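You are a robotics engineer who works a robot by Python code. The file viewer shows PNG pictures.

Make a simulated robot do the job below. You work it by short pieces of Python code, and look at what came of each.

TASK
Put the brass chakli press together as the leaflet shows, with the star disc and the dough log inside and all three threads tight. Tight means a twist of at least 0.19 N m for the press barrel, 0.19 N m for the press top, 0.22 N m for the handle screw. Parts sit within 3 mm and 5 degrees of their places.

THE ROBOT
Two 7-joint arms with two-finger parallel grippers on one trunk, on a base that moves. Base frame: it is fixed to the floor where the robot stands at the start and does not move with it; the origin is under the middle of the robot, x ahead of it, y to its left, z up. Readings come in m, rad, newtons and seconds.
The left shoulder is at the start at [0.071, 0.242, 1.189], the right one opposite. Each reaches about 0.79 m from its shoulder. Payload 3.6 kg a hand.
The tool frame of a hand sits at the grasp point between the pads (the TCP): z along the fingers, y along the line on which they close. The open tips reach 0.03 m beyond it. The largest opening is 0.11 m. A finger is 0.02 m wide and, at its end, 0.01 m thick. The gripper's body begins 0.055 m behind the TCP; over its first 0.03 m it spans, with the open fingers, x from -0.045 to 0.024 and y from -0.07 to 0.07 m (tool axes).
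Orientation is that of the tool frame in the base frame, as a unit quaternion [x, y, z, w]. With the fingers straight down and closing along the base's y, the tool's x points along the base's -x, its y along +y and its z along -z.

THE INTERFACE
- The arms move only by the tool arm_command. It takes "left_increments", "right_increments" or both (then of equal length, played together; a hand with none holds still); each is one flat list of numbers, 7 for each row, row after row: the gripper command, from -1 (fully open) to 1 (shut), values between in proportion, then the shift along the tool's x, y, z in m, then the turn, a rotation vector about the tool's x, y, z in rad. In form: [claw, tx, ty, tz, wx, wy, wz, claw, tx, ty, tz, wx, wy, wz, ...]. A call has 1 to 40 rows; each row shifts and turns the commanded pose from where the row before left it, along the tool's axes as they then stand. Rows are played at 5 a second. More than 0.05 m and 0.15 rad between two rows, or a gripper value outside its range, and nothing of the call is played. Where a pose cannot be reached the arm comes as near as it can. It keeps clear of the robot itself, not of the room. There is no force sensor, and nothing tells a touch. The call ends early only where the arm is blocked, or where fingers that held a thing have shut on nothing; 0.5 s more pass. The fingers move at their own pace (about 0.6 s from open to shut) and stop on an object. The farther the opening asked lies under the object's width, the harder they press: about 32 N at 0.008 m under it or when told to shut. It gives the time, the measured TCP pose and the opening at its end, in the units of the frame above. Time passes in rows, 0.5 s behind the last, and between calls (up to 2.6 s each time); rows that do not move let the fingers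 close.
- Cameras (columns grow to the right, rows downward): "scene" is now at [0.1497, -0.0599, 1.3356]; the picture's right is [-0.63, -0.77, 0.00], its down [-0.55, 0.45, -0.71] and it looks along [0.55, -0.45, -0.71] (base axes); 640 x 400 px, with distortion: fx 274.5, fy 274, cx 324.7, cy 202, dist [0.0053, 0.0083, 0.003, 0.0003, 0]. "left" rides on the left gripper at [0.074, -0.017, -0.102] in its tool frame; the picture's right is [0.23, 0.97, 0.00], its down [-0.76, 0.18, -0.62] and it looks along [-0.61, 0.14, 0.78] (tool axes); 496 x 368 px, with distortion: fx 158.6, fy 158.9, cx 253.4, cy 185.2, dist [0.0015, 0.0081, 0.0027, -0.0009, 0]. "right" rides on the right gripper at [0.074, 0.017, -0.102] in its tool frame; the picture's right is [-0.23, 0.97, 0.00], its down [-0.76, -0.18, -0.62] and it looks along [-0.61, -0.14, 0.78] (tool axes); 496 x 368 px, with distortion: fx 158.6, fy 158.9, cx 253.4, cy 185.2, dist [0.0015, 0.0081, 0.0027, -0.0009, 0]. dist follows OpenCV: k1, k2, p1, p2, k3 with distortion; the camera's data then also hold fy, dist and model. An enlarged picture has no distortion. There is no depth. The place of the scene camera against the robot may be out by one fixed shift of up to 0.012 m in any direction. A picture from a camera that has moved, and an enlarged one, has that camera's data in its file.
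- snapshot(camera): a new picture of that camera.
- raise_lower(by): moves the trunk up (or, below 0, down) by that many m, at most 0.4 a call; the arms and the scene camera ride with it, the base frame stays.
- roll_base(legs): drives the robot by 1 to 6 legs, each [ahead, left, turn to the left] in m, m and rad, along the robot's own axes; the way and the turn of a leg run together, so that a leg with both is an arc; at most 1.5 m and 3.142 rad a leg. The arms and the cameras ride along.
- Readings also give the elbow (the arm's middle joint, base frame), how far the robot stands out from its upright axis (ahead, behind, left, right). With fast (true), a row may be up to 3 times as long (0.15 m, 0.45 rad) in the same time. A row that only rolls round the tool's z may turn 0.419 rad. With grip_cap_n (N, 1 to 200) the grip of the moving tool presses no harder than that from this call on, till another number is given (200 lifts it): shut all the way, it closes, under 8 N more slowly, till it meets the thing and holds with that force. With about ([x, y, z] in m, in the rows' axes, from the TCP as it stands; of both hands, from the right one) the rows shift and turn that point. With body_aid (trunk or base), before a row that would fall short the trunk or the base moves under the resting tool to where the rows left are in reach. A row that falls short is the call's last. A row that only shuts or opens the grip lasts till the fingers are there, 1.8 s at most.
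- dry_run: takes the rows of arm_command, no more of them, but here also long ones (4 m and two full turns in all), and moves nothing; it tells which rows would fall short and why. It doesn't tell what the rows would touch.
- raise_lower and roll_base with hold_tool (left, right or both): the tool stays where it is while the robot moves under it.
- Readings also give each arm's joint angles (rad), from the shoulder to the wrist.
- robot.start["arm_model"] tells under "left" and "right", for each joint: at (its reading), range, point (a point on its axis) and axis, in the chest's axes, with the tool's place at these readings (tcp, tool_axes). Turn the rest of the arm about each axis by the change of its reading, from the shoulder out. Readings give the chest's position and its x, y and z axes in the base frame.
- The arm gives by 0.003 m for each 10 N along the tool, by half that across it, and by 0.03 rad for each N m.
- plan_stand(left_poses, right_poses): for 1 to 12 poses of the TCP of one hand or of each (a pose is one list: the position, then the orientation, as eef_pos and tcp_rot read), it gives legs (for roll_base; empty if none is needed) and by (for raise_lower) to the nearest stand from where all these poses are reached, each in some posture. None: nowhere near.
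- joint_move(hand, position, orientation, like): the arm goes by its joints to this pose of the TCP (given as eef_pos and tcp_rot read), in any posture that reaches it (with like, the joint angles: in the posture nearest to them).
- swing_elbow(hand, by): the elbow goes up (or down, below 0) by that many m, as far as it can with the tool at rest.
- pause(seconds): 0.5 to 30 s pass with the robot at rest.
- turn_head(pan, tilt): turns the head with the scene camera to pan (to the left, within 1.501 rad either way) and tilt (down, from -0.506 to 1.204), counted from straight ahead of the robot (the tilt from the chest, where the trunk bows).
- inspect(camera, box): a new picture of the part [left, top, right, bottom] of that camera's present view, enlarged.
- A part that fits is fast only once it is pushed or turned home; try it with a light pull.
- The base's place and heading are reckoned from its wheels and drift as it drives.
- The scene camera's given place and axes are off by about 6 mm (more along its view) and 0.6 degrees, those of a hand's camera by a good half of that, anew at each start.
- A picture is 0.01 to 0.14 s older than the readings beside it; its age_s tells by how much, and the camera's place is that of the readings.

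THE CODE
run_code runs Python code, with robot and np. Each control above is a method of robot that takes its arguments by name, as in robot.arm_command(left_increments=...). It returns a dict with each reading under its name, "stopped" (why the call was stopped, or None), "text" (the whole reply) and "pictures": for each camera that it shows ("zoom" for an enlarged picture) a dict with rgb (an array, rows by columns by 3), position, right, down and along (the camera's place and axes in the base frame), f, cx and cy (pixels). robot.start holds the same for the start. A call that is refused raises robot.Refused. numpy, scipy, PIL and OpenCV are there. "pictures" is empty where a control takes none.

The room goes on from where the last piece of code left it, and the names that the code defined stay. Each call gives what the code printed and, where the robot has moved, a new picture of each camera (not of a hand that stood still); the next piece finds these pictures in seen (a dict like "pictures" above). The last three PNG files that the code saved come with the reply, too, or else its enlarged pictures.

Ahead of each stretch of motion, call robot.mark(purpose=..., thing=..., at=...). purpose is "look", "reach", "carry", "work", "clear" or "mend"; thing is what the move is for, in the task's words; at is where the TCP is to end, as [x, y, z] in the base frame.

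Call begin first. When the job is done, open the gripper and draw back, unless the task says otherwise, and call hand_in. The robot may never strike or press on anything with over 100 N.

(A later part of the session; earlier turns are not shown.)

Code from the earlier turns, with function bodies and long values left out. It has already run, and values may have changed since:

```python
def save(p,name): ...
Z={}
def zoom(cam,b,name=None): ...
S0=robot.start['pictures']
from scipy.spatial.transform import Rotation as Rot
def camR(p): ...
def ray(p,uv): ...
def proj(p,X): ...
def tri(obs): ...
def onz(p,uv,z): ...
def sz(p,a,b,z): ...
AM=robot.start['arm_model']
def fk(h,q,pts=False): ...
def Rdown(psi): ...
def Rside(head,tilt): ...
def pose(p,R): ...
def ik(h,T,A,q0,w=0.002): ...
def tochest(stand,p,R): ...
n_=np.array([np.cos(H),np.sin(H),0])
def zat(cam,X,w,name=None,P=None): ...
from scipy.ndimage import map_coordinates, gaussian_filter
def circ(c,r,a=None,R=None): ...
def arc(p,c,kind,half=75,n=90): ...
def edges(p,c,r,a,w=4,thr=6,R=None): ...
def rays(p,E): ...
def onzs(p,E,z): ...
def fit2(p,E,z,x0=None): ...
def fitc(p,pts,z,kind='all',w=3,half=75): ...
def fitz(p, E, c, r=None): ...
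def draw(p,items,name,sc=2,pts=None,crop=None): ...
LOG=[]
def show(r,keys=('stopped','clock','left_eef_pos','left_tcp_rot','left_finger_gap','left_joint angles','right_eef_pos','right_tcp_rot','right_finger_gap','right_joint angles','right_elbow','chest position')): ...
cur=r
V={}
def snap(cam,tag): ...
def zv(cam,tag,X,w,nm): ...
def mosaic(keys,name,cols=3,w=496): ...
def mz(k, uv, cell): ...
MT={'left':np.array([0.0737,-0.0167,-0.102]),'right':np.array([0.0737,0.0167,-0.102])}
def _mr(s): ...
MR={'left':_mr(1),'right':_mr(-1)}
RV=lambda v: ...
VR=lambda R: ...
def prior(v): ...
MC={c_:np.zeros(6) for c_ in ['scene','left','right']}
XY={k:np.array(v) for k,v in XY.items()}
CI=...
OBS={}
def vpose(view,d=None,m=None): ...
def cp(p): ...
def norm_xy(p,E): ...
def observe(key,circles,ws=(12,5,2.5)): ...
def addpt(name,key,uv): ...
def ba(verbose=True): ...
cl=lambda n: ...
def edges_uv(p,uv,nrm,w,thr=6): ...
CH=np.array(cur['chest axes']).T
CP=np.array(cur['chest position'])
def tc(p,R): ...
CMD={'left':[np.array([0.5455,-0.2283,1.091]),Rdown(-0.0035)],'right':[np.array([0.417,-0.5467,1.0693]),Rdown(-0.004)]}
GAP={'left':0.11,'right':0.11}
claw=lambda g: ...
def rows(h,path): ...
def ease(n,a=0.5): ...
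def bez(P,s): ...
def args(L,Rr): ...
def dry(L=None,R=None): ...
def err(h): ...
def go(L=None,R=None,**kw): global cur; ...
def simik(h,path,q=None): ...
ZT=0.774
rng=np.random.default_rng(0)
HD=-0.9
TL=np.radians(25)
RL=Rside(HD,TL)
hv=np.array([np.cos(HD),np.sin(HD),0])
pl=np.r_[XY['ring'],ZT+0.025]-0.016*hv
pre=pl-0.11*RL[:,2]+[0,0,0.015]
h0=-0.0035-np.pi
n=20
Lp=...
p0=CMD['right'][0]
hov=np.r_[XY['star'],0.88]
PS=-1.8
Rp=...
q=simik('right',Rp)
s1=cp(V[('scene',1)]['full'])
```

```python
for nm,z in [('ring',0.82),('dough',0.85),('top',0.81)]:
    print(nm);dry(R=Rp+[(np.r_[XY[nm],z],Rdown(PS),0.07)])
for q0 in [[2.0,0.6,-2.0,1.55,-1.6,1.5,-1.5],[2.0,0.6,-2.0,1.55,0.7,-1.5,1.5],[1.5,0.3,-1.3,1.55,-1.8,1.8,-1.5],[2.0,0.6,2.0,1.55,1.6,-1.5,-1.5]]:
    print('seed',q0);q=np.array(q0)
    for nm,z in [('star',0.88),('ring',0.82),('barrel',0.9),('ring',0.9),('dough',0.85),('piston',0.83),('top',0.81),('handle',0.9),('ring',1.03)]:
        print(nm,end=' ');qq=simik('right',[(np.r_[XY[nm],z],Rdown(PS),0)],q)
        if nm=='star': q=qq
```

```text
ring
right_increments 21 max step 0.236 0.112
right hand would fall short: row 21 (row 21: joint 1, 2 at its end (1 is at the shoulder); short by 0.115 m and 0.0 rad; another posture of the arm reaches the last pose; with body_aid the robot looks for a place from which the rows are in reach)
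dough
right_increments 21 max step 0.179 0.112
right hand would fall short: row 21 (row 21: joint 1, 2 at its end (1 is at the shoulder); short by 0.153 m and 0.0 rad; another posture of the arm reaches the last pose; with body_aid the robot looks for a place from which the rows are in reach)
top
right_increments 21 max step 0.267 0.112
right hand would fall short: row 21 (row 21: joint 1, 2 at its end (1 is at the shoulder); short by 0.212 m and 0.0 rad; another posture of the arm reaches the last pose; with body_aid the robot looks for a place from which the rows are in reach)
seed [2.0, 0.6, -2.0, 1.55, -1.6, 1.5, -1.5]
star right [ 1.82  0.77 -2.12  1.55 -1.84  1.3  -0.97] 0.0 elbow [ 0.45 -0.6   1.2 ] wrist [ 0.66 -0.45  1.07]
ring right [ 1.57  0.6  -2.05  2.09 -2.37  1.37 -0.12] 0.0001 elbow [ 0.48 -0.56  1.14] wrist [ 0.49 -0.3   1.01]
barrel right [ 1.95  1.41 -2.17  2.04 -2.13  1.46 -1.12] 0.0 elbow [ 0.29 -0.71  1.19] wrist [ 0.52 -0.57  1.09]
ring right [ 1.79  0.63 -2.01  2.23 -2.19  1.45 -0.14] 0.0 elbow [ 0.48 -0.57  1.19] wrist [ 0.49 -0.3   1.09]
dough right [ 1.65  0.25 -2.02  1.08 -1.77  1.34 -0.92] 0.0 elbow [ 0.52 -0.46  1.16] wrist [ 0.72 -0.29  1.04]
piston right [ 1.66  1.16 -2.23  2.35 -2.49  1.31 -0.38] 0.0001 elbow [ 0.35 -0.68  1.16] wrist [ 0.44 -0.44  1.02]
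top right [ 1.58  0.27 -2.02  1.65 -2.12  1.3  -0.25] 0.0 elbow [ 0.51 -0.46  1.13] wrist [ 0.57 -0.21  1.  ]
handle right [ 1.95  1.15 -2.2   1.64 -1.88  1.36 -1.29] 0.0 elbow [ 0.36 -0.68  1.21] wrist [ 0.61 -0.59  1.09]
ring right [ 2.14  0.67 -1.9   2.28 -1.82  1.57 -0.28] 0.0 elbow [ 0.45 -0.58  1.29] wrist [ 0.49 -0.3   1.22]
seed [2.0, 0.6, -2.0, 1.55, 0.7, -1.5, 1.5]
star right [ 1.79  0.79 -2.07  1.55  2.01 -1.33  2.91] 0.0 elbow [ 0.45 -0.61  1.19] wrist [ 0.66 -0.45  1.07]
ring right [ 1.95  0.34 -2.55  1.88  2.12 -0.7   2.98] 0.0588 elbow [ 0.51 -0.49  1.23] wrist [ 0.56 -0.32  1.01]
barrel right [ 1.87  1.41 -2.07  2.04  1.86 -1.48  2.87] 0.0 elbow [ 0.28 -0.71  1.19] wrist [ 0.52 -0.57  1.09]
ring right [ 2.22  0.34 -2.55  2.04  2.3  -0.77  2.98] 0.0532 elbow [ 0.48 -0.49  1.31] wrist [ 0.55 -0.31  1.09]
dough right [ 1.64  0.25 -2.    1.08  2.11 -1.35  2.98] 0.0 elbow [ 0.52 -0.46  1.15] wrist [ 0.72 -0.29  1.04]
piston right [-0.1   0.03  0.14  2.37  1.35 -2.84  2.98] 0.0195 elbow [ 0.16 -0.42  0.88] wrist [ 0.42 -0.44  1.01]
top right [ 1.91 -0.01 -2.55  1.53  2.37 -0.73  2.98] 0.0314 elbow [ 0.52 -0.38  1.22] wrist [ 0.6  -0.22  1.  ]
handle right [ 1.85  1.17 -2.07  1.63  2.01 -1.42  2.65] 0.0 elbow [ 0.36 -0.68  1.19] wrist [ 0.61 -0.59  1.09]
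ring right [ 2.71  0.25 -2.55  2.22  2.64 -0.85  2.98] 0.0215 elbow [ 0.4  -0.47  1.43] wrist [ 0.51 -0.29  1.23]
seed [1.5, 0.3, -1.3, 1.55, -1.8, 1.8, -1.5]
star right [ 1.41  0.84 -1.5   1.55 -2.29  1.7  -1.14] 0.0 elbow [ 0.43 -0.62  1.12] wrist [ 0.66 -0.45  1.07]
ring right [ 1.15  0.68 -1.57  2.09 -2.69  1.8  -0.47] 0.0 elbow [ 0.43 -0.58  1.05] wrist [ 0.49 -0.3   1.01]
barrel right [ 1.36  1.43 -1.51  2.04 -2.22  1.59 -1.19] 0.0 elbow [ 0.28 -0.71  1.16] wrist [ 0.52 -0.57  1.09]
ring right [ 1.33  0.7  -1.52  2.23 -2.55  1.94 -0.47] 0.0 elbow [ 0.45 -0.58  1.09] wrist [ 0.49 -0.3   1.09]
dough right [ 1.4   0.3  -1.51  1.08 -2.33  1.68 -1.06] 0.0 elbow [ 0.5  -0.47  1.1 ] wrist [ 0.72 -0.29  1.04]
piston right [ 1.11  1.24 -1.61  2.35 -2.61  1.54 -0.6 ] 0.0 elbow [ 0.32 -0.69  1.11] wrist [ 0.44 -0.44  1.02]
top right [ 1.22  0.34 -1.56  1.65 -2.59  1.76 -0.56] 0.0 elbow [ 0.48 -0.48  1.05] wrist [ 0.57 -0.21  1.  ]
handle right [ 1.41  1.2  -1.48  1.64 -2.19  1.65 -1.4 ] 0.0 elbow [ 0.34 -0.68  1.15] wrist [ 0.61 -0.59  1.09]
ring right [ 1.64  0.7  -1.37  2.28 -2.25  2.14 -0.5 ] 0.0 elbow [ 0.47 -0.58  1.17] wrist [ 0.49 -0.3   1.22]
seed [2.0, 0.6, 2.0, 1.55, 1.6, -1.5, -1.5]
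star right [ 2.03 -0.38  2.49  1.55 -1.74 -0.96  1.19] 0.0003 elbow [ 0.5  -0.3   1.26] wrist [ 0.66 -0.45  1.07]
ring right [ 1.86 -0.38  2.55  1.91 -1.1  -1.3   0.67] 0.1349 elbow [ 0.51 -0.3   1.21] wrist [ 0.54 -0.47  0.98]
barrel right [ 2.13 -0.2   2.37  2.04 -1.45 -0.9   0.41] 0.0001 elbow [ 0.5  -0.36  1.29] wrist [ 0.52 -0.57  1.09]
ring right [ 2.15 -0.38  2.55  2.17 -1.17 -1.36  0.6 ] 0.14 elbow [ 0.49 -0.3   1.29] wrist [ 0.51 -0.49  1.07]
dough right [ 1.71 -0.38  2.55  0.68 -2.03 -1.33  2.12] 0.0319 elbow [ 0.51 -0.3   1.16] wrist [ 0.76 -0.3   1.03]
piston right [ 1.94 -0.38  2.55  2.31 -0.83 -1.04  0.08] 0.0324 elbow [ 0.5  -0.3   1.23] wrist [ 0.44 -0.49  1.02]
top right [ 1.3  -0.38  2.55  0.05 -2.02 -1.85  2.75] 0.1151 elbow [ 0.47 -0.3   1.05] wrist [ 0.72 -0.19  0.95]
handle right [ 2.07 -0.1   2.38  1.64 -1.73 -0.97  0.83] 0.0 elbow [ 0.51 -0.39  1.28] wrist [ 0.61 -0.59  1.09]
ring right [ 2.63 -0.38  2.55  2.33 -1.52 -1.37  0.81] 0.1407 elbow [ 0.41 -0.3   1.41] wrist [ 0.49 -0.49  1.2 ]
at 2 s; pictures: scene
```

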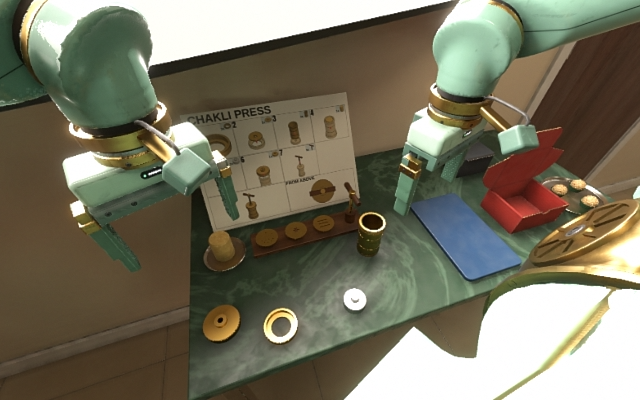

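```python
def jpath(h,q1):
    q0=np.array(cur[h+'_joint angles'])
    for s in np.linspace(0,1,11):
        T,A,P=fk(h,q0+(q1-q0)*s,True);T=CH@T+CP;A=CH@A;P=P@CH.T+CP
        print(round(s,1),T.round(3),'z',A[:,2].round(2),'x',A[:,0].round(2),'elbow',P[3].round(2),'wrist',P[5].round(2),'u',round(T@n_,2))
hov=np.r_[XY['star'],0.90]-0.015*n_
qr=simik('right',[(hov,Rdown(PS),0)],np.array([1.82,0.77,-2.12,1.55,-1.84,1.3,-0.97]));jpath('right',qr)
for seed in [[0.8,0.22,-1.78,1.79,-0.22,-1.12,-1.44],[1.1,0.2,-2.05,1.79,-0.25,-0.96,-1.23],[0.64,0.3,-1.53,1.79,2.61,0.72,0.8]]:
    ql=simik('left',[(pre,RL,0)],np.array(seed));jpath('left',ql)
print('red lid',tri([(S0['scene'],(531,92)),(V[('scene',1)]['full'],(562,128))]))
```

```text
right [ 1.88  0.81 -2.12  1.65 -1.86  1.33 -0.93] 0.0 elbow [ 0.44 -0.61  1.21] wrist [ 0.65 -0.45  1.09]
0.0 [ 0.416 -0.546  1.069] z [-0.  0. -1.] x [-1.  0.  0.] elbow [ 0.17 -0.66  1.37] wrist [ 0.42 -0.55  1.26] u 0.58
0.1 [ 0.433 -0.557  1.051] z [ 0.05  0.13 -0.99] x [-0.96  0.29 -0.01] elbow [ 0.17 -0.68  1.32] wrist [ 0.42 -0.58  1.24] u 0.6
0.2 [ 0.452 -0.559  1.027] z [ 0.09  0.24 -0.97] x [-0.85  0.52  0.05] elbow [ 0.17 -0.7   1.28] wrist [ 0.44 -0.6   1.21] u 0.62
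0.3 [ 0.473 -0.551  1.   ] z [ 0.1   0.33 -0.94] x [-0.72  0.68  0.16] elbow [ 0.19 -0.71  1.24] wrist [ 0.45 -0.61  1.18] u 0.64
0.4 [ 0.496 -0.535  0.973] z [ 0.08  0.4  -0.91] x [-0.57  0.77  0.28] elbow [ 0.22 -0.72  1.2 ] wrist [ 0.48 -0.61  1.15] u 0.65
0.5 [ 0.52  -0.512  0.947] z [ 0.05  0.43 -0.9 ] x [-0.42  0.82  0.37] elbow [ 0.25 -0.71  1.17] wrist [ 0.51 -0.59  1.12] u 0.67
0.6 [ 0.543 -0.487  0.926] z [ 0.01  0.43 -0.9 ] x [-0.28  0.87  0.41] elbow [ 0.29 -0.7   1.16] wrist [ 0.54 -0.57  1.1 ] u 0.68
0.7 [ 0.566 -0.463  0.908] z [-0.03  0.39 -0.92] x [-0.15  0.91  0.39] elbow [ 0.34 -0.69  1.15] wrist [ 0.57 -0.54  1.08] u 0.69
0.8 [ 0.59  -0.447  0.897] z [-0.05  0.3  -0.95] x [-0.02  0.95  0.3 ] elbow [ 0.38 -0.67  1.16] wrist [ 0.6  -0.5   1.08] u 0.71
0.9 [ 0.616 -0.441  0.893] z [-0.05  0.17 -0.98] x [0.1  0.98 0.16] elbow [ 0.41 -0.64  1.18] wrist [ 0.62 -0.47  1.08] u 0.73
1.0 [ 0.647 -0.448  0.9  ] z [-0.  0. -1.] x [0.23 0.97 0.  ] elbow [ 0.44 -0.61  1.21] wrist [ 0.65 -0.45  1.09] u 0.76
left [ 0.83  0.51 -1.86  2.26 -0.19 -1.23 -1.53] 0.0 elbow [0.39 0.21 0.96] wrist [ 0.32 -0.07  0.94]
0.0 [ 0.545 -0.228  1.091] z [-0.  0. -1.] x [-1.  0.  0.] elbow [0.51 0.06 1.28] wrist [ 0.55 -0.23  1.28] u 0.59
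0.1 [ 0.522 -0.251  1.048] z [-0.15 -0.2  -0.97] x [-0.99  0.08  0.13] elbow [0.52 0.07 1.24] wrist [ 0.55 -0.21  1.23] u 0.58
0.2 [ 0.491 -0.275  1.019] z [-0.3  -0.41 -0.86] x [-0.95  0.12  0.27] elbow [0.52 0.09 1.21] wrist [ 0.55 -0.2   1.18] u 0.56
0.3 [ 0.461 -0.297  1.005] z [-0.4  -0.6  -0.69] x [-0.9   0.13  0.41] elbow [0.52 0.1  1.17] wrist [ 0.54 -0.18  1.14] u 0.54
0.4 [ 0.439 -0.313  1.001] z [-0.43 -0.77 -0.48] x [-0.82  0.11  0.56] elbow [0.52 0.12 1.13] wrist [ 0.52 -0.17  1.09] u 0.52
0.5 [ 0.43  -0.322  1.   ] z [-0.35 -0.9  -0.27] x [-0.71  0.07  0.7 ] elbow [0.51 0.13 1.1 ] wrist [ 0.5  -0.15  1.05] u 0.52
0.6 [ 0.432 -0.321  0.994] z [-0.18 -0.98 -0.12] x [-0.56  0.01  0.83] elbow [0.49 0.15 1.06] wrist [ 0.47 -0.14  1.02] u 0.52
0.7 [ 0.441 -0.309  0.976] z [ 0.04 -1.   -0.06] x [-0.38 -0.07  0.92] elbow [0.47 0.16 1.03] wrist [ 0.43 -0.12  0.99] u 0.52
0.8 [ 0.446 -0.285  0.945] z [ 0.27 -0.96 -0.1 ] x [-0.17 -0.15  0.97] elbow [0.45 0.18 1.  ] wrist [ 0.4  -0.1   0.96] u 0.52
0.9 [ 0.442 -0.251  0.904] z [ 0.45 -0.86 -0.24] x [ 0.05 -0.24  0.97] elbow [0.42 0.19 0.98] wrist [ 0.36 -0.09  0.95] u 0.5
1.0 [ 0.422 -0.207  0.861] z [ 0.56 -0.71 -0.42] x [ 0.26 -0.33  0.91] elbow [0.39 0.21 0.96] wrist [ 0.32 -0.07  0.94] u 0.47
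left [ 1.02  0.44 -2.05  2.26 -0.16 -1.35 -1.3 ] 0.0 elbow [0.43 0.19 0.99] wrist [ 0.32 -0.07  0.94]
0.0 [ 0.545 -0.228  1.091] z [-0.  0. -1.] x [-1.  0.  0.] elbow [0.51 0.06 1.28] wrist [ 0.55 -0.23  1.28] u 0.59
0.1 [ 0.524 -0.251  1.047] z [-0.13 -0.19 -0.97] x [-0.99  0.06  0.12] elbow [0.52 0.07 1.25] wrist [ 0.55 -0.21  1.23] u 0.58
0.2 [ 0.494 -0.275  1.016] z [-0.27 -0.39 -0.88] x [-0.96  0.09  0.25] elbow [0.52 0.09 1.22] wrist [ 0.55 -0.2   1.18] u 0.56
0.3 [ 0.464 -0.297  0.999] z [-0.37 -0.58 -0.73] x [-0.91  0.08  0.4 ] elbow [0.52 0.1  1.18] wrist [ 0.53 -0.19  1.14] u 0.54
0.4 [ 0.441 -0.313  0.992] z [-0.4  -0.75 -0.53] x [-0.83  0.05  0.56] elbow [0.52 0.11 1.15] wrist [ 0.52 -0.17  1.09] u 0.52
0.5 [ 0.429 -0.323  0.988] z [-0.34 -0.88 -0.34] x [-0.7  -0.    0.71] elbow [0.51 0.12 1.12] wrist [ 0.49 -0.16  1.05] u 0.52
0.6 [ 0.429 -0.323  0.981] z [-0.19 -0.96 -0.19] x [-0.54 -0.06  0.84] elbow [0.5  0.14 1.09] wrist [ 0.46 -0.14  1.02] u 0.52
0.7 [ 0.435 -0.311  0.964] z [ 0.02 -0.99 -0.13] x [-0.34 -0.13  0.93] elbow [0.49 0.15 1.06] wrist [ 0.43 -0.12  0.99] u 0.52
0.8 [ 0.441 -0.288  0.935] z [ 0.25 -0.96 -0.16] x [-0.13 -0.19  0.97] elbow [0.47 0.16 1.03] wrist [ 0.39 -0.11  0.97] u 0.51
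0.9 [ 0.438 -0.252  0.898] z [ 0.44 -0.86 -0.27] x [ 0.08 -0.26  0.96] elbow [0.45 0.18 1.01] wrist [ 0.35 -0.09  0.95] u 0.5
1.0 [ 0.422 -0.207  0.861] z [ 0.56 -0.71 -0.42] x [ 0.26 -0.33  0.91] elbow [0.43 0.19 0.99] wrist [ 0.32 -0.07  0.94] u 0.47
left [ 0.5   0.54 -1.53  2.26  2.4   1.05  0.67] 0.0 elbow [0.31 0.22 0.92] wrist [ 0.32 -0.07  0.94]
0.0 [ 0.545 -0.228  1.091] z [-0.  0. -1.] x [-1.  0.  0.] elbow [0.51 0.06 1.28] wrist [ 0.55 -0.23  1.28] u 0.59
0.1 [ 0.454 -0.225  1.069] z [-0.51 -0.07 -0.86] x [-0.83 -0.23  0.51] elbow [0.52 0.08 1.23] wrist [ 0.55 -0.21  1.23] u 0.5
0.2 [ 0.382 -0.22   1.094] z [-0.88 -0.12 -0.46] x [-0.37 -0.45  0.81] elbow [0.52 0.09 1.19] wrist [ 0.55 -0.2   1.18] u 0.44
0.3 [ 0.352 -0.214  1.145] z [-0.98 -0.17  0.05] x [ 0.16 -0.65  0.74] elbow [0.52 0.11 1.14] wrist [ 0.54 -0.18  1.13] u 0.4
0.4 [ 0.368 -0.208  1.193] z [-0.81 -0.22  0.55] x [ 0.46 -0.82  0.35] elbow [0.51 0.12 1.1 ] wrist [ 0.52 -0.17  1.09] u 0.42
0.5 [ 0.42  -0.203  1.214] z [-0.41 -0.28  0.87] x [ 0.38 -0.92 -0.12] elbow [0.49 0.14 1.05] wrist [ 0.5  -0.15  1.05] u 0.46
0.6 [ 0.484 -0.2    1.192] z [ 0.09 -0.35  0.93] x [-0.02 -0.94 -0.35] elbow [0.46 0.16 1.02] wrist [ 0.47 -0.13  1.01] u 0.52
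0.7 [ 0.532 -0.2    1.125] z [ 0.52 -0.43  0.74] x [-0.46 -0.87 -0.18] elbow [0.43 0.17 0.98] wrist [ 0.43 -0.12  0.99] u 0.57
0.8 [ 0.542 -0.202  1.031] z [ 0.77 -0.52  0.36] x [-0.62 -0.72  0.3 ] elbow [0.39 0.19 0.96] wrist [ 0.4  -0.1   0.96] u 0.58
0.9 [ 0.504 -0.205  0.934] z [ 0.78 -0.62 -0.08] x [-0.34 -0.53  0.78] elbow [0.35 0.2  0.94] wrist [ 0.36 -0.09  0.95] u 0.54
1.0 [ 0.422 -0.207  0.861] z [ 0.56 -0.71 -0.42] x [ 0.26 -0.33  0.91] elbow [0.31 0.22 0.92] wrist [ 0.32 -0.07  0.94] u 0.47
red lid (array([ 0.3869, -1.0368,  0.9942]), [0.0003, 0.0003])
at 2 s; pictures: none, as the robot has not moved
```

```python
def jmove(h,p,R,like):
    global cur
    r=robot.joint_move(hand=h,position=[float(v) for v in p],orientation=[float(v) for v in Rot.from_matrix(R).as_quat()],like=[float(v) for v in like]);cur=r
    CMD[h]=[np.array(p),R];print(r['text']);print(err(h));LOG.append(r)
robot.mark(purpose='reach',thing='press ring',at=[float(v) for v in pre])
jmove('left',pre,RL,[0.83,0.51,-1.86,2.26,-0.19,-1.23,-1.53])
if not cur['stopped']:
    hov=np.r_[XY['star'],0.915]-0.012*n_
    robot.mark(purpose='reach',thing='star disc',at=[float(v) for v in hov])
    jmove('right',hov,Rdown(PS),[1.92,0.81,-2.12,1.65,-1.86,1.33,-0.93])
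```

```text
Traceback (most recent call last):
  File "code20", line 7, in <module>
    jmove('left',pre,RL,[0.83,0.51,-1.86,2.26,-0.19,-1.23,-1.53])
    ~~~~~^^^^^^^^^^^^^^^^^^^^^^^^^^^^^^^^^^^^^^^^^^^^^^^^^^^^^^^^
  File "code20", line 4, in jmove
    r=robot.joint_move(hand=h,position=[float(v) for v in p],orientation=[float(v) for v in Rot.from_matrix(R).as_quat()],like=[float(v) for v in like]);cur=r
Refused: it found no way there; nothing moved
at 2 s; pictures: scene
```

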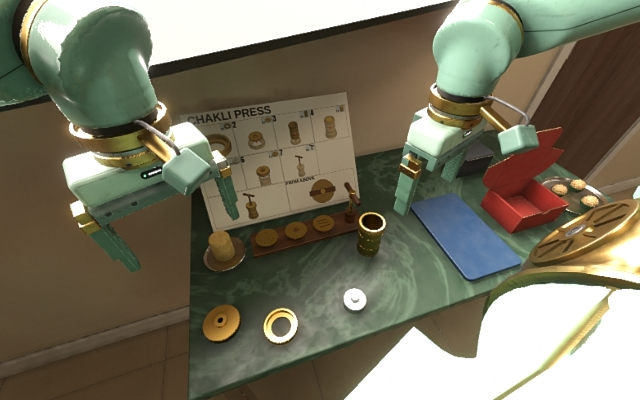

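```python
for hd in [-0.9,-1.05,-1.2]:
    for back,up in [(0,0),(0.07,0.03),(0.11,0.015)]:
        R_=Rside(hd,TL);p_=np.r_[XY['ring'],ZT+0.025]-0.016*np.array([np.cos(hd),np.sin(hd),0])-back*R_[:,2]+[0,0,up]
        p0=CMD['left'][0]
        Lp=[(bez([p0,p0+[-0.04,0.06,0],p_+[0,0.02,0.08],p_],s),Rside(h0+(hd-h0)*s,np.pi/2+(TL-np.pi/2)*s**1.6),0.11) for s in ease(20,0.15)]
        print(hd,back,robot.dry_run(**args(Lp,None))['text'])
def jrows(h,q1,n,g=0.11):
    q0=np.array(cur[h+'_joint angles']);out=[]
    for s in np.arange(1,n+1)/n:
        T,A=fk(h,q0+(q1-q0)*s);U,_,Vt=np.linalg.svd(CH@A);out.append((CH@T+CP,U@Vt,g))
    return out
ql=simik('left',[(pre,RL,0)],np.array([0.83,0.51,-1.86,2.26,-0.19,-1.23,-1.53]))
dry(L=jrows('left',ql,24))
```

```text
-0.9 0 every row is in reach
-0.9 0.07 left hand would fall short: row 19 (row 19: the arm would meet the robot's body; short by 0.005 m and 0.052 rad; another posture of the arm reaches the last pose; with body_aid the robot looks for a place from which the rows are in reach)
-0.9 0.11 left hand would fall short: row 18, 19, 20 (row 18: the arm would meet the robot's body; short by 0.004 m and 0.035 rad; the last pose is in reach with the trunk moved by 0.05 m; with body_aid the robot looks for a place from which the rows are in reach)
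-1.05 0 every row is in reach
-1.05 0.07 every row is in reach
-1.05 0.11 every row is in reach
-1.2 0 every row is in reach
-1.2 0.07 every row is in reach
-1.2 0.11 every row is in reach
left [ 0.83  0.51 -1.86  2.26 -0.19 -1.23 -1.53] 0.0 elbow [0.39 0.21 0.96] wrist [ 0.32 -0.07  0.94]
left_increments 24 max step 0.028 0.133
left hand would fall short: row 24 (row 24: the arm would meet the robot's body; short by 0.026 m and 0.122 rad; the last pose is in reach with the trunk moved by 0.05 m; with body_aid the robot looks for a place from which the rows are in reach)
at 2 s; pictures: scene
```

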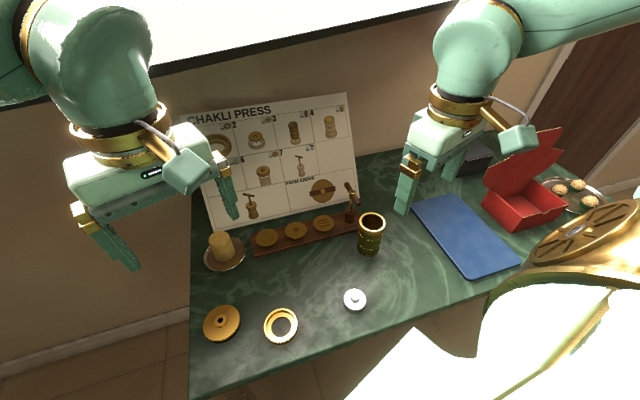

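```python
RLp=Rside(-1.1,TL);pre=np.r_[XY['ring'],ZT+0.025]-0.016*np.array([np.cos(-1.1),np.sin(-1.1),0])-0.11*RLp[:,2]+[0,0,0.015]
ql=simik('left',[(pre,RLp,0)],np.array([0.83,0.51,-1.86,2.26,-0.19,-1.23,-1.53]))
robot.mark(purpose='reach',thing='press ring',at=[float(v) for v in pre])
jmove('left',pre,RLp,ql)
if not cur['stopped']:
    hov=np.r_[XY['star'],0.915]-0.012*n_
    robot.mark(purpose='reach',thing='star disc',at=[float(v) for v in hov])
    jmove('right',hov,Rdown(PS),[1.92,0.81,-2.12,1.65,-1.86,1.33,-0.93])
```

```text
left [ 1.03  0.6  -1.93  2.24 -0.22 -0.87 -1.59] 0.0 elbow [0.42 0.23 1.01] wrist [ 0.36 -0.04  0.94]
clock: 5.6
left_eef_pos: [0.4428, -0.1947, 0.8601]
left_tcp_rot: [0.721, -0.44, 0.456, 0.281]
left_finger_gap: 0.1103
left_joint angles: [1.016, 0.611, -1.913, 2.238, -0.204, -0.855, -1.618]
left_elbow: [0.414, 0.237, 1.0085]
right_eef_pos: [0.4157, -0.5459, 1.0694]
right_tcp_rot: [0.002, 1.0, 0.0, 0.001]
right_finger_gap: 0.1098
right_joint angles: [0.496, 2.227, -0.391, 2.442, -1.501, 1.347, -2.997]
right_elbow: [0.1704, -0.6568, 1.3673]
trunk travel left (down, up): [-0.305, 0.458]
robot x, y, heading: [0.1419, -0.1637, -0.002]
stands out: [0.375, 0.305, 0.467, 0.574]
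chest position: [0.1908, -0.1604, 1.1915]
chest axes: [[0.9896, -0.0034, -0.1438], [0.0035, 1.0, 0.0002], [0.1438, -0.0007, 0.9896]]
head pan, tilt: [-0.688, 0.784]
(array([ 1.2, -0. , -0.4]), array([1.9, 5.4, 1.6]))
clock: 8.6
left_eef_pos: [0.443, -0.1949, 0.8604]
left_tcp_rot: [0.72, -0.44, 0.457, 0.281]
left_finger_gap: 0.1103
left_joint angles: [1.014, 0.609, -1.913, 2.232, -0.209, -0.852, -1.618]
left_elbow: [0.4092, 0.2358, 1.01]
right_eef_pos: [0.651, -0.4483, 0.9152]
right_tcp_rot: [0.782, 0.623, -0.001, -0.001]
right_finger_gap: 0.1098
right_joint angles: [1.894, 0.815, -2.105, 1.642, -1.855, 1.377, -0.965]
right_elbow: [0.4412, -0.6128, 1.2163]
trunk travel left (down, up): [-0.305, 0.458]
robot x, y, heading: [0.1419, -0.1637, -0.002]
stands out: [0.583, 0.305, 0.467, 0.529]
chest position: [0.1907, -0.1611, 1.192]
chest axes: [[0.9898, -0.0034, -0.1428], [0.0035, 1.0, 0.0001], [0.1428, -0.0006, 0.9898]]
head pan, tilt: [-0.688, 0.784]
(array([0.8, 0.6, 0.2]), array([0.3, 2.8, 3.8]))
at 9 s; pictures: scene, right, left
```

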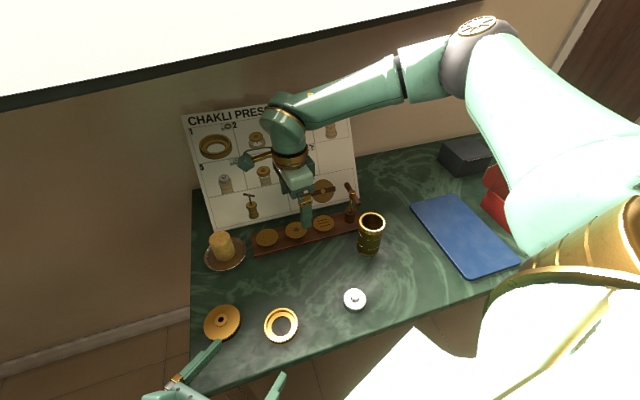

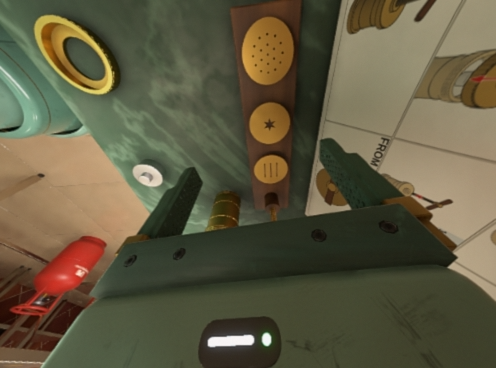

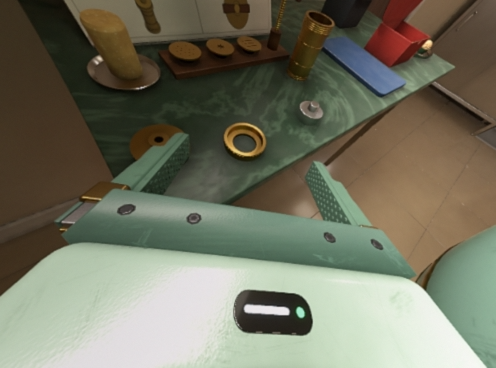

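```python
CH=np.array(cur['chest axes']).T;CP=np.array(cur['chest position'])
for c_ in ['scene','left','right']: snap(c_,2)
def P3(n): return np.r_[XY[n],CI[cl(n)[0]][0]]
ims=[]
for c_,n,w in [('right','ring',150),('right','star',90),('right','slot',82),('right','piston',82),('left','ring',82),('left','star',90),('left','top',82),('left','piston',82),('left','barrel',82)]:
    zv(c_,2,P3(n),w,n);ims.append(observe(f'{c_[0]}2_{n}',cl(n),ws=(20,4,2)))
mosaic(ims,'m',cols=3,w=496)
zv('scene',2,CMD['right'][0]+[0,0,0.06],170,'grip');save(Z['s2_grip'],'g')if 0 else save(Z['s2_grip'],'g.png')
```

```text
r2_ring ('ring', 'hole') shift mm [ 1.37 -5.28] r 19.85 n 73 e 0.228
r2_ring ('ring', 'in') shift mm [14.81 -1.95] r 31.76 n 90 e 0.016
r2_star ('star', 'o') shift mm [3.81 0.45] r 25.71 n 18 e 0.164
r2_slot ('slot', 'o') shift mm [-2.59  5.19] r 26.07 n 22 e 0.176
r2_piston ('piston', 'o') shift mm [-6.67 -0.43] r 23.62 n 55 e 0.258
l2_ring ('ring', 'hole') shift mm [1.16 9.36] r 19.56 n 130 e 0.202
l2_ring ('ring', 'in') shift mm [2.19 7.98] r 28.42 n 70 e 0.211
l2_star ('star', 'o') shift mm [-1.85 16.79] r 26.52 n 89 e 0.033
l2_top ('top', 'hole') shift mm [-1.39 -0.23] r 5.28 n 61 e 0.192
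l2_piston ('piston', 'o') shift mm [ 4.03 13.62] r 22.96 n 120 e 0.099
l2_barrel ('barrel', 'in') shift mm [-1.18 24.73] r 25.17 n 102 e 0.259
l2_barrel ('barrel', 'o') shift mm [-0.42 28.31] r 29.36 n 64 e 0.125
at 9 s; pictures: m.png, g.png
```

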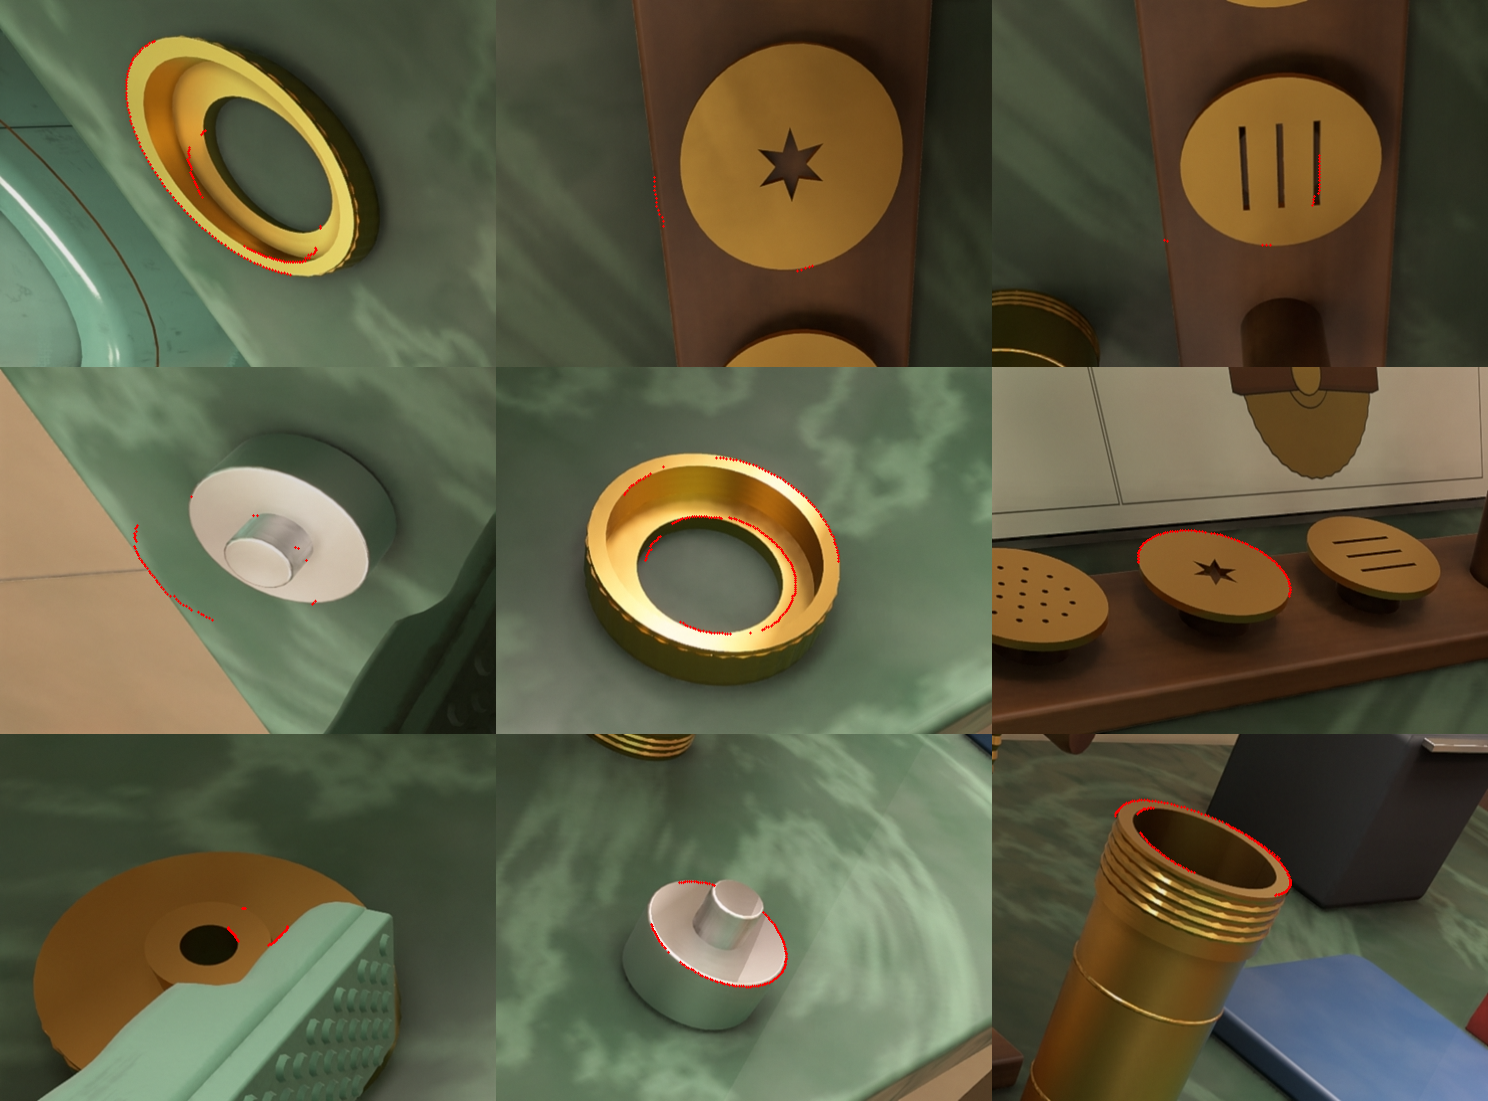

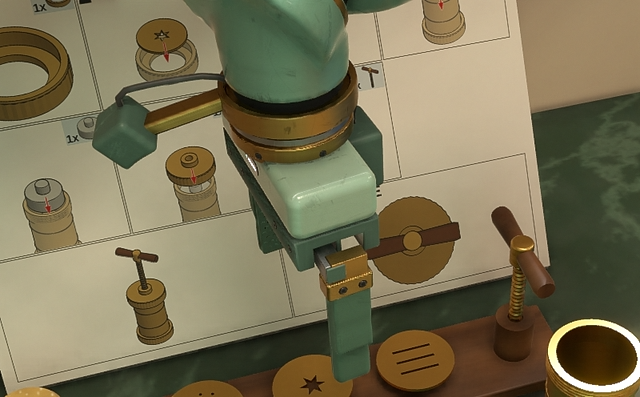

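```python
for k in list(OBS):
    if k[0][1]==2: OBS.pop(k)
addpt('starc','r2_star',mz('r2_star',[(790.5,165)],1)[0]);addpt('starc','l2_star',mz('l2_star',[(1215,570)],5)[0])
def seed(key,ck,uv,cell):
    p=cp(Z[key]);OBS[(p['view'],ck)]=norm_xy(p,mz(key,uv,cell) if cell is not None else uv)
seed('l2_top',('top','hole'),[(180,946),(210,925),(238,944),(208,965)],6)
seed('r2_ring',('ring','hole'),[(204,125),(233,96),(339,205),(305,233)],0)
ba(False)
L2=[('right','ring'),('right','star'),('right','slot'),('right','piston'),('left','ring'),('left','star'),('left','top'),('left','barrel')]
ims=[observe(f'{c_[0]}2_{n}',cl(n),ws=(5,4,2)) for c_,n in L2]
mosaic(ims,'m',cols=3,w=496);ba()
```

```text
cost 59.1
r2_ring ('ring', 'hole') shift mm [-1.38  0.77] r 20.08 n 180 e 0.016
r2_ring ('ring', 'in') shift mm [-1.38  0.77] r 28.92 n 90 e 0.021
r2_star ('star', 'o') shift mm [-0.07 -0.01] r 28.11 n 90 e 0.015
r2_slot ('slot', 'o') shift mm [-0.45 -0.7 ] r 28.11 n 90 e 0.014
r2_piston ('piston', 'o') shift mm [-2.43 -0.54] r 24.39 n 180 e 0.092
l2_ring ('ring', 'hole') shift mm [-0.07 -0.21] r 20.02 n 180 e 0.021
l2_ring ('ring', 'in') shift mm [-0.1  -0.14] r 28.87 n 90 e 0.017
l2_star ('star', 'o') shift mm [-0.81  1.09] r 27.84 n 89 e 0.029
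l2_top ('top', 'hole') shift mm [0.16 0.03] r 5.54 n 180 e 0.008
l2_barrel ('barrel', 'in') shift mm [0.08 1.08] r 24.69 n 180 e 0.161
l2_barrel ('barrel', 'o') shift mm [-0.19  1.27] r 29.94 n 88 e 0.115
cost 33.8
('v', ('left', 1)) [ 0.27  0.08  0.07  0.72 -0.38  0.28] sd [0.5 0.5 0.4 1.5 1.4 1.3]
('v', ('left', 2)) [-0.03 -0.06  0.06 -0.88 -1.2   0.07] sd [0.5 0.5 0.4 1.4 1.4 1.3]
('v', ('right', 1)) [-0.06 -0.01  0.03 -0.23 -0.12  0.77] sd [0.5 0.5 0.4 1.5 1.4 1.2]
('v', ('right', 2)) [-0.15 -0.01 -0.16  0.48 -0.49 -0.72] sd [0.5 0.5 0.4 1.4 1.5 1.2]
('v', ('scene', 1)) [-0.04 -0.    0.   -0.26 -0.1  -0.04] sd [0.5 0.5 0.5 1.7 1.7 1.7]
('m', 'scene') [ 9.7   7.61 -8.92  5.33  2.69 -1.54] sd [1.4 1.2 1.9 2.2 2.5 2.3]
('m', 'left') [1.36 3.46 3.44 4.71 1.48 3.25] sd [0.8 0.7 1.4 1.4 1.4 1.9]
('m', 'right') [-2.47 -0.97  4.32  2.63  0.33 -0.12] sd [0.7 0.7 1.3 1.7 1.8 1.7]
('p', 'barrel') [ 524.83 -573.22] sd [0.5 0.5]
('p', 'piston') [ 440.88 -445.01] sd [0.6 0.5]
('p', 'ring') [ 498.32 -295.69] sd [0.7 0.6]
('p', 'slot') [ 642.77 -525.12] sd [0.6 0.6]
('p', 'star') [ 669.7  -454.91] sd [0.6 0.5]
('p', 'top') [ 578.05 -207.23] sd [0.7 0.8]
('c', ('barrel', 'in')) [861.43  24.86] sd [1.1 0.2]
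('c', ('barrel', 'o')) [861.43  29.94] sd [1.1 0.1]
('c', ('piston', 'o')) [780.67  23.95] sd [1.1 0.2]
('c', ('ring', 'hole')) [766.43  19.91] sd [1.1 0.1]
('c', ('ring', 'in')) [776.47  28.65] sd [1.1 0.1]
('c', ('slot', 'o')) [787.74  27.79] sd [1.1 0.1]
('c', ('star', 'o')) [787.74  27.82] sd [1.1 0.1]
('c', ('top', 'hole')) [785.59   5.49] sd [1.1 0.2]
('q', 'starc') [ 669.69 -454.9   787.74] sd [0.6 0.5 1.1]
at 9 s; pictures: m.png
```

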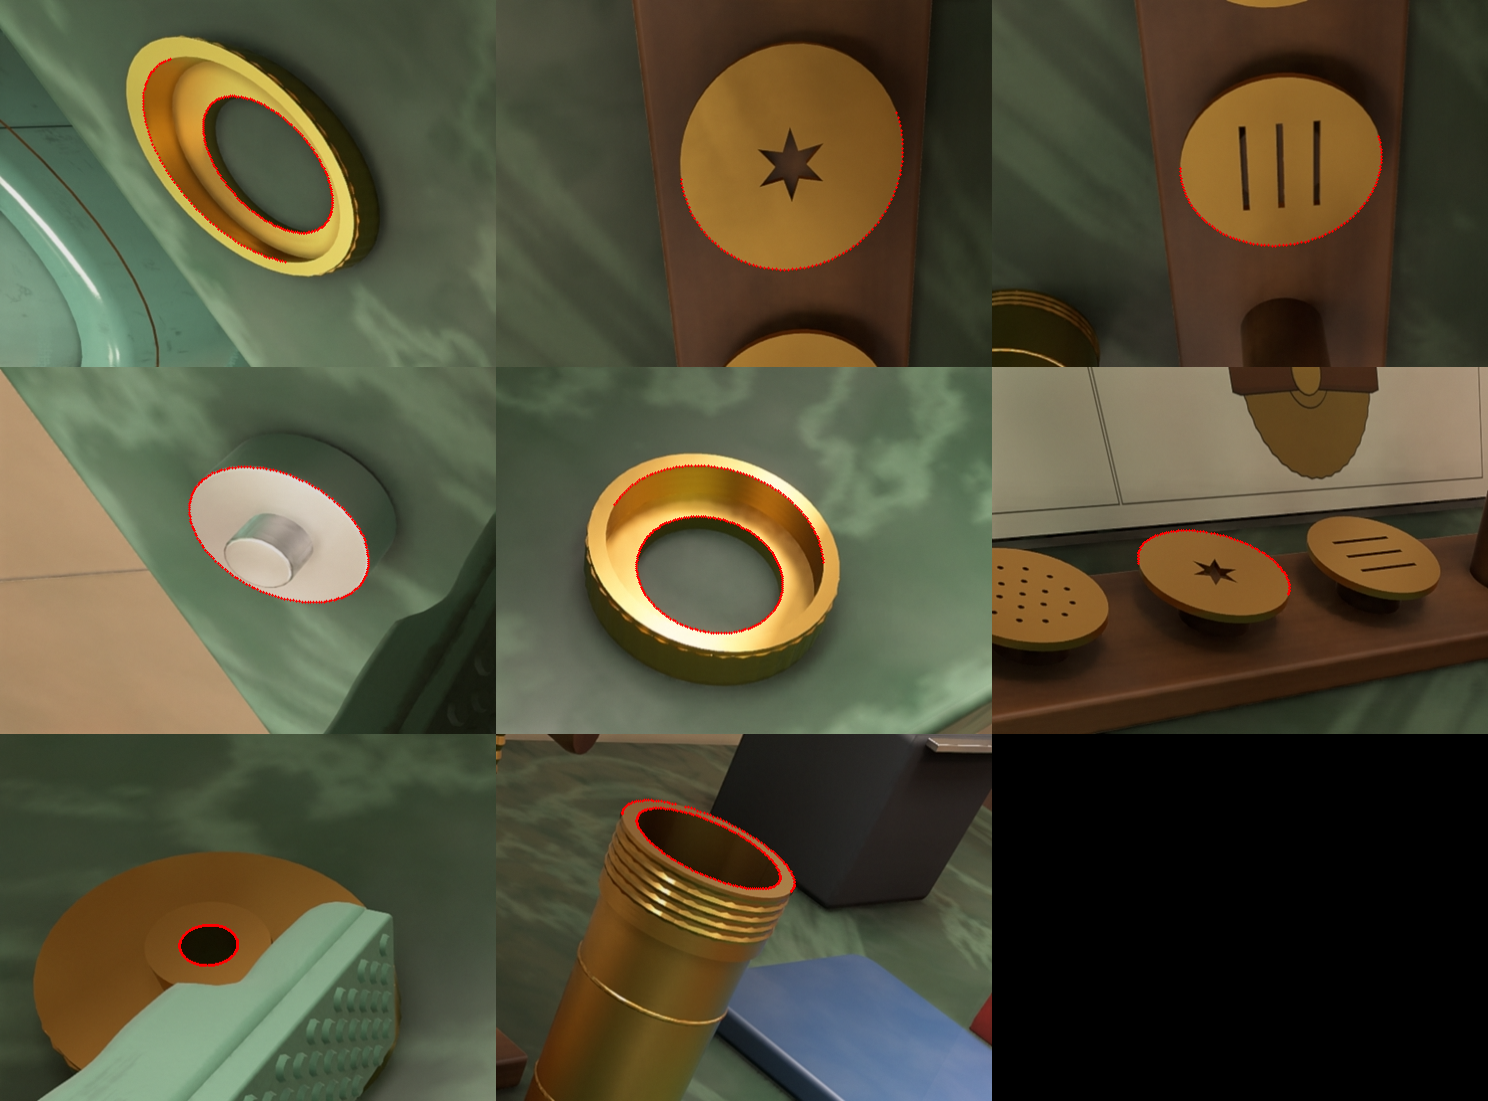

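```python
def toolcam(p,m=None):
    h=p['view'][0];m=MC[h] if m is None else m;R=MR[h]@RV(m[3:]);q=dict(p);q.update(position=MT[h]+MR[h]@m[:3],right=R[:,0],down=R[:,1],along=R[:,2]);return q
def seg(a,b,n=30): return np.linspace(a,b,n)
ims=[]
for h in ['right','left']:
    F=toolcam(V[(h,2)]['full']);g=cur[h+'_finger_gap']/2
    for s in [-1,1]:
        p=zat(h,[0,s*g,0.01],82,None,F);p['view']=(h,2);Z[f'{h[0]}2_f{s}']=p
        ims.append(draw(toolcam(p),[seg([-.01,s*g,.03],[.01,s*g,.03],12),seg([.01,s*g,-.02],[.01,s*g,.03]),seg([-.01,s*g,-.02],[-.01,s*g,.03]),seg([.01,s*g,.03],[.01,s*(g+.01),.03],8)],None,2))
mosaic(ims,'m',cols=2,w=992)
```

```text
at 9 s; pictures: m.png
```

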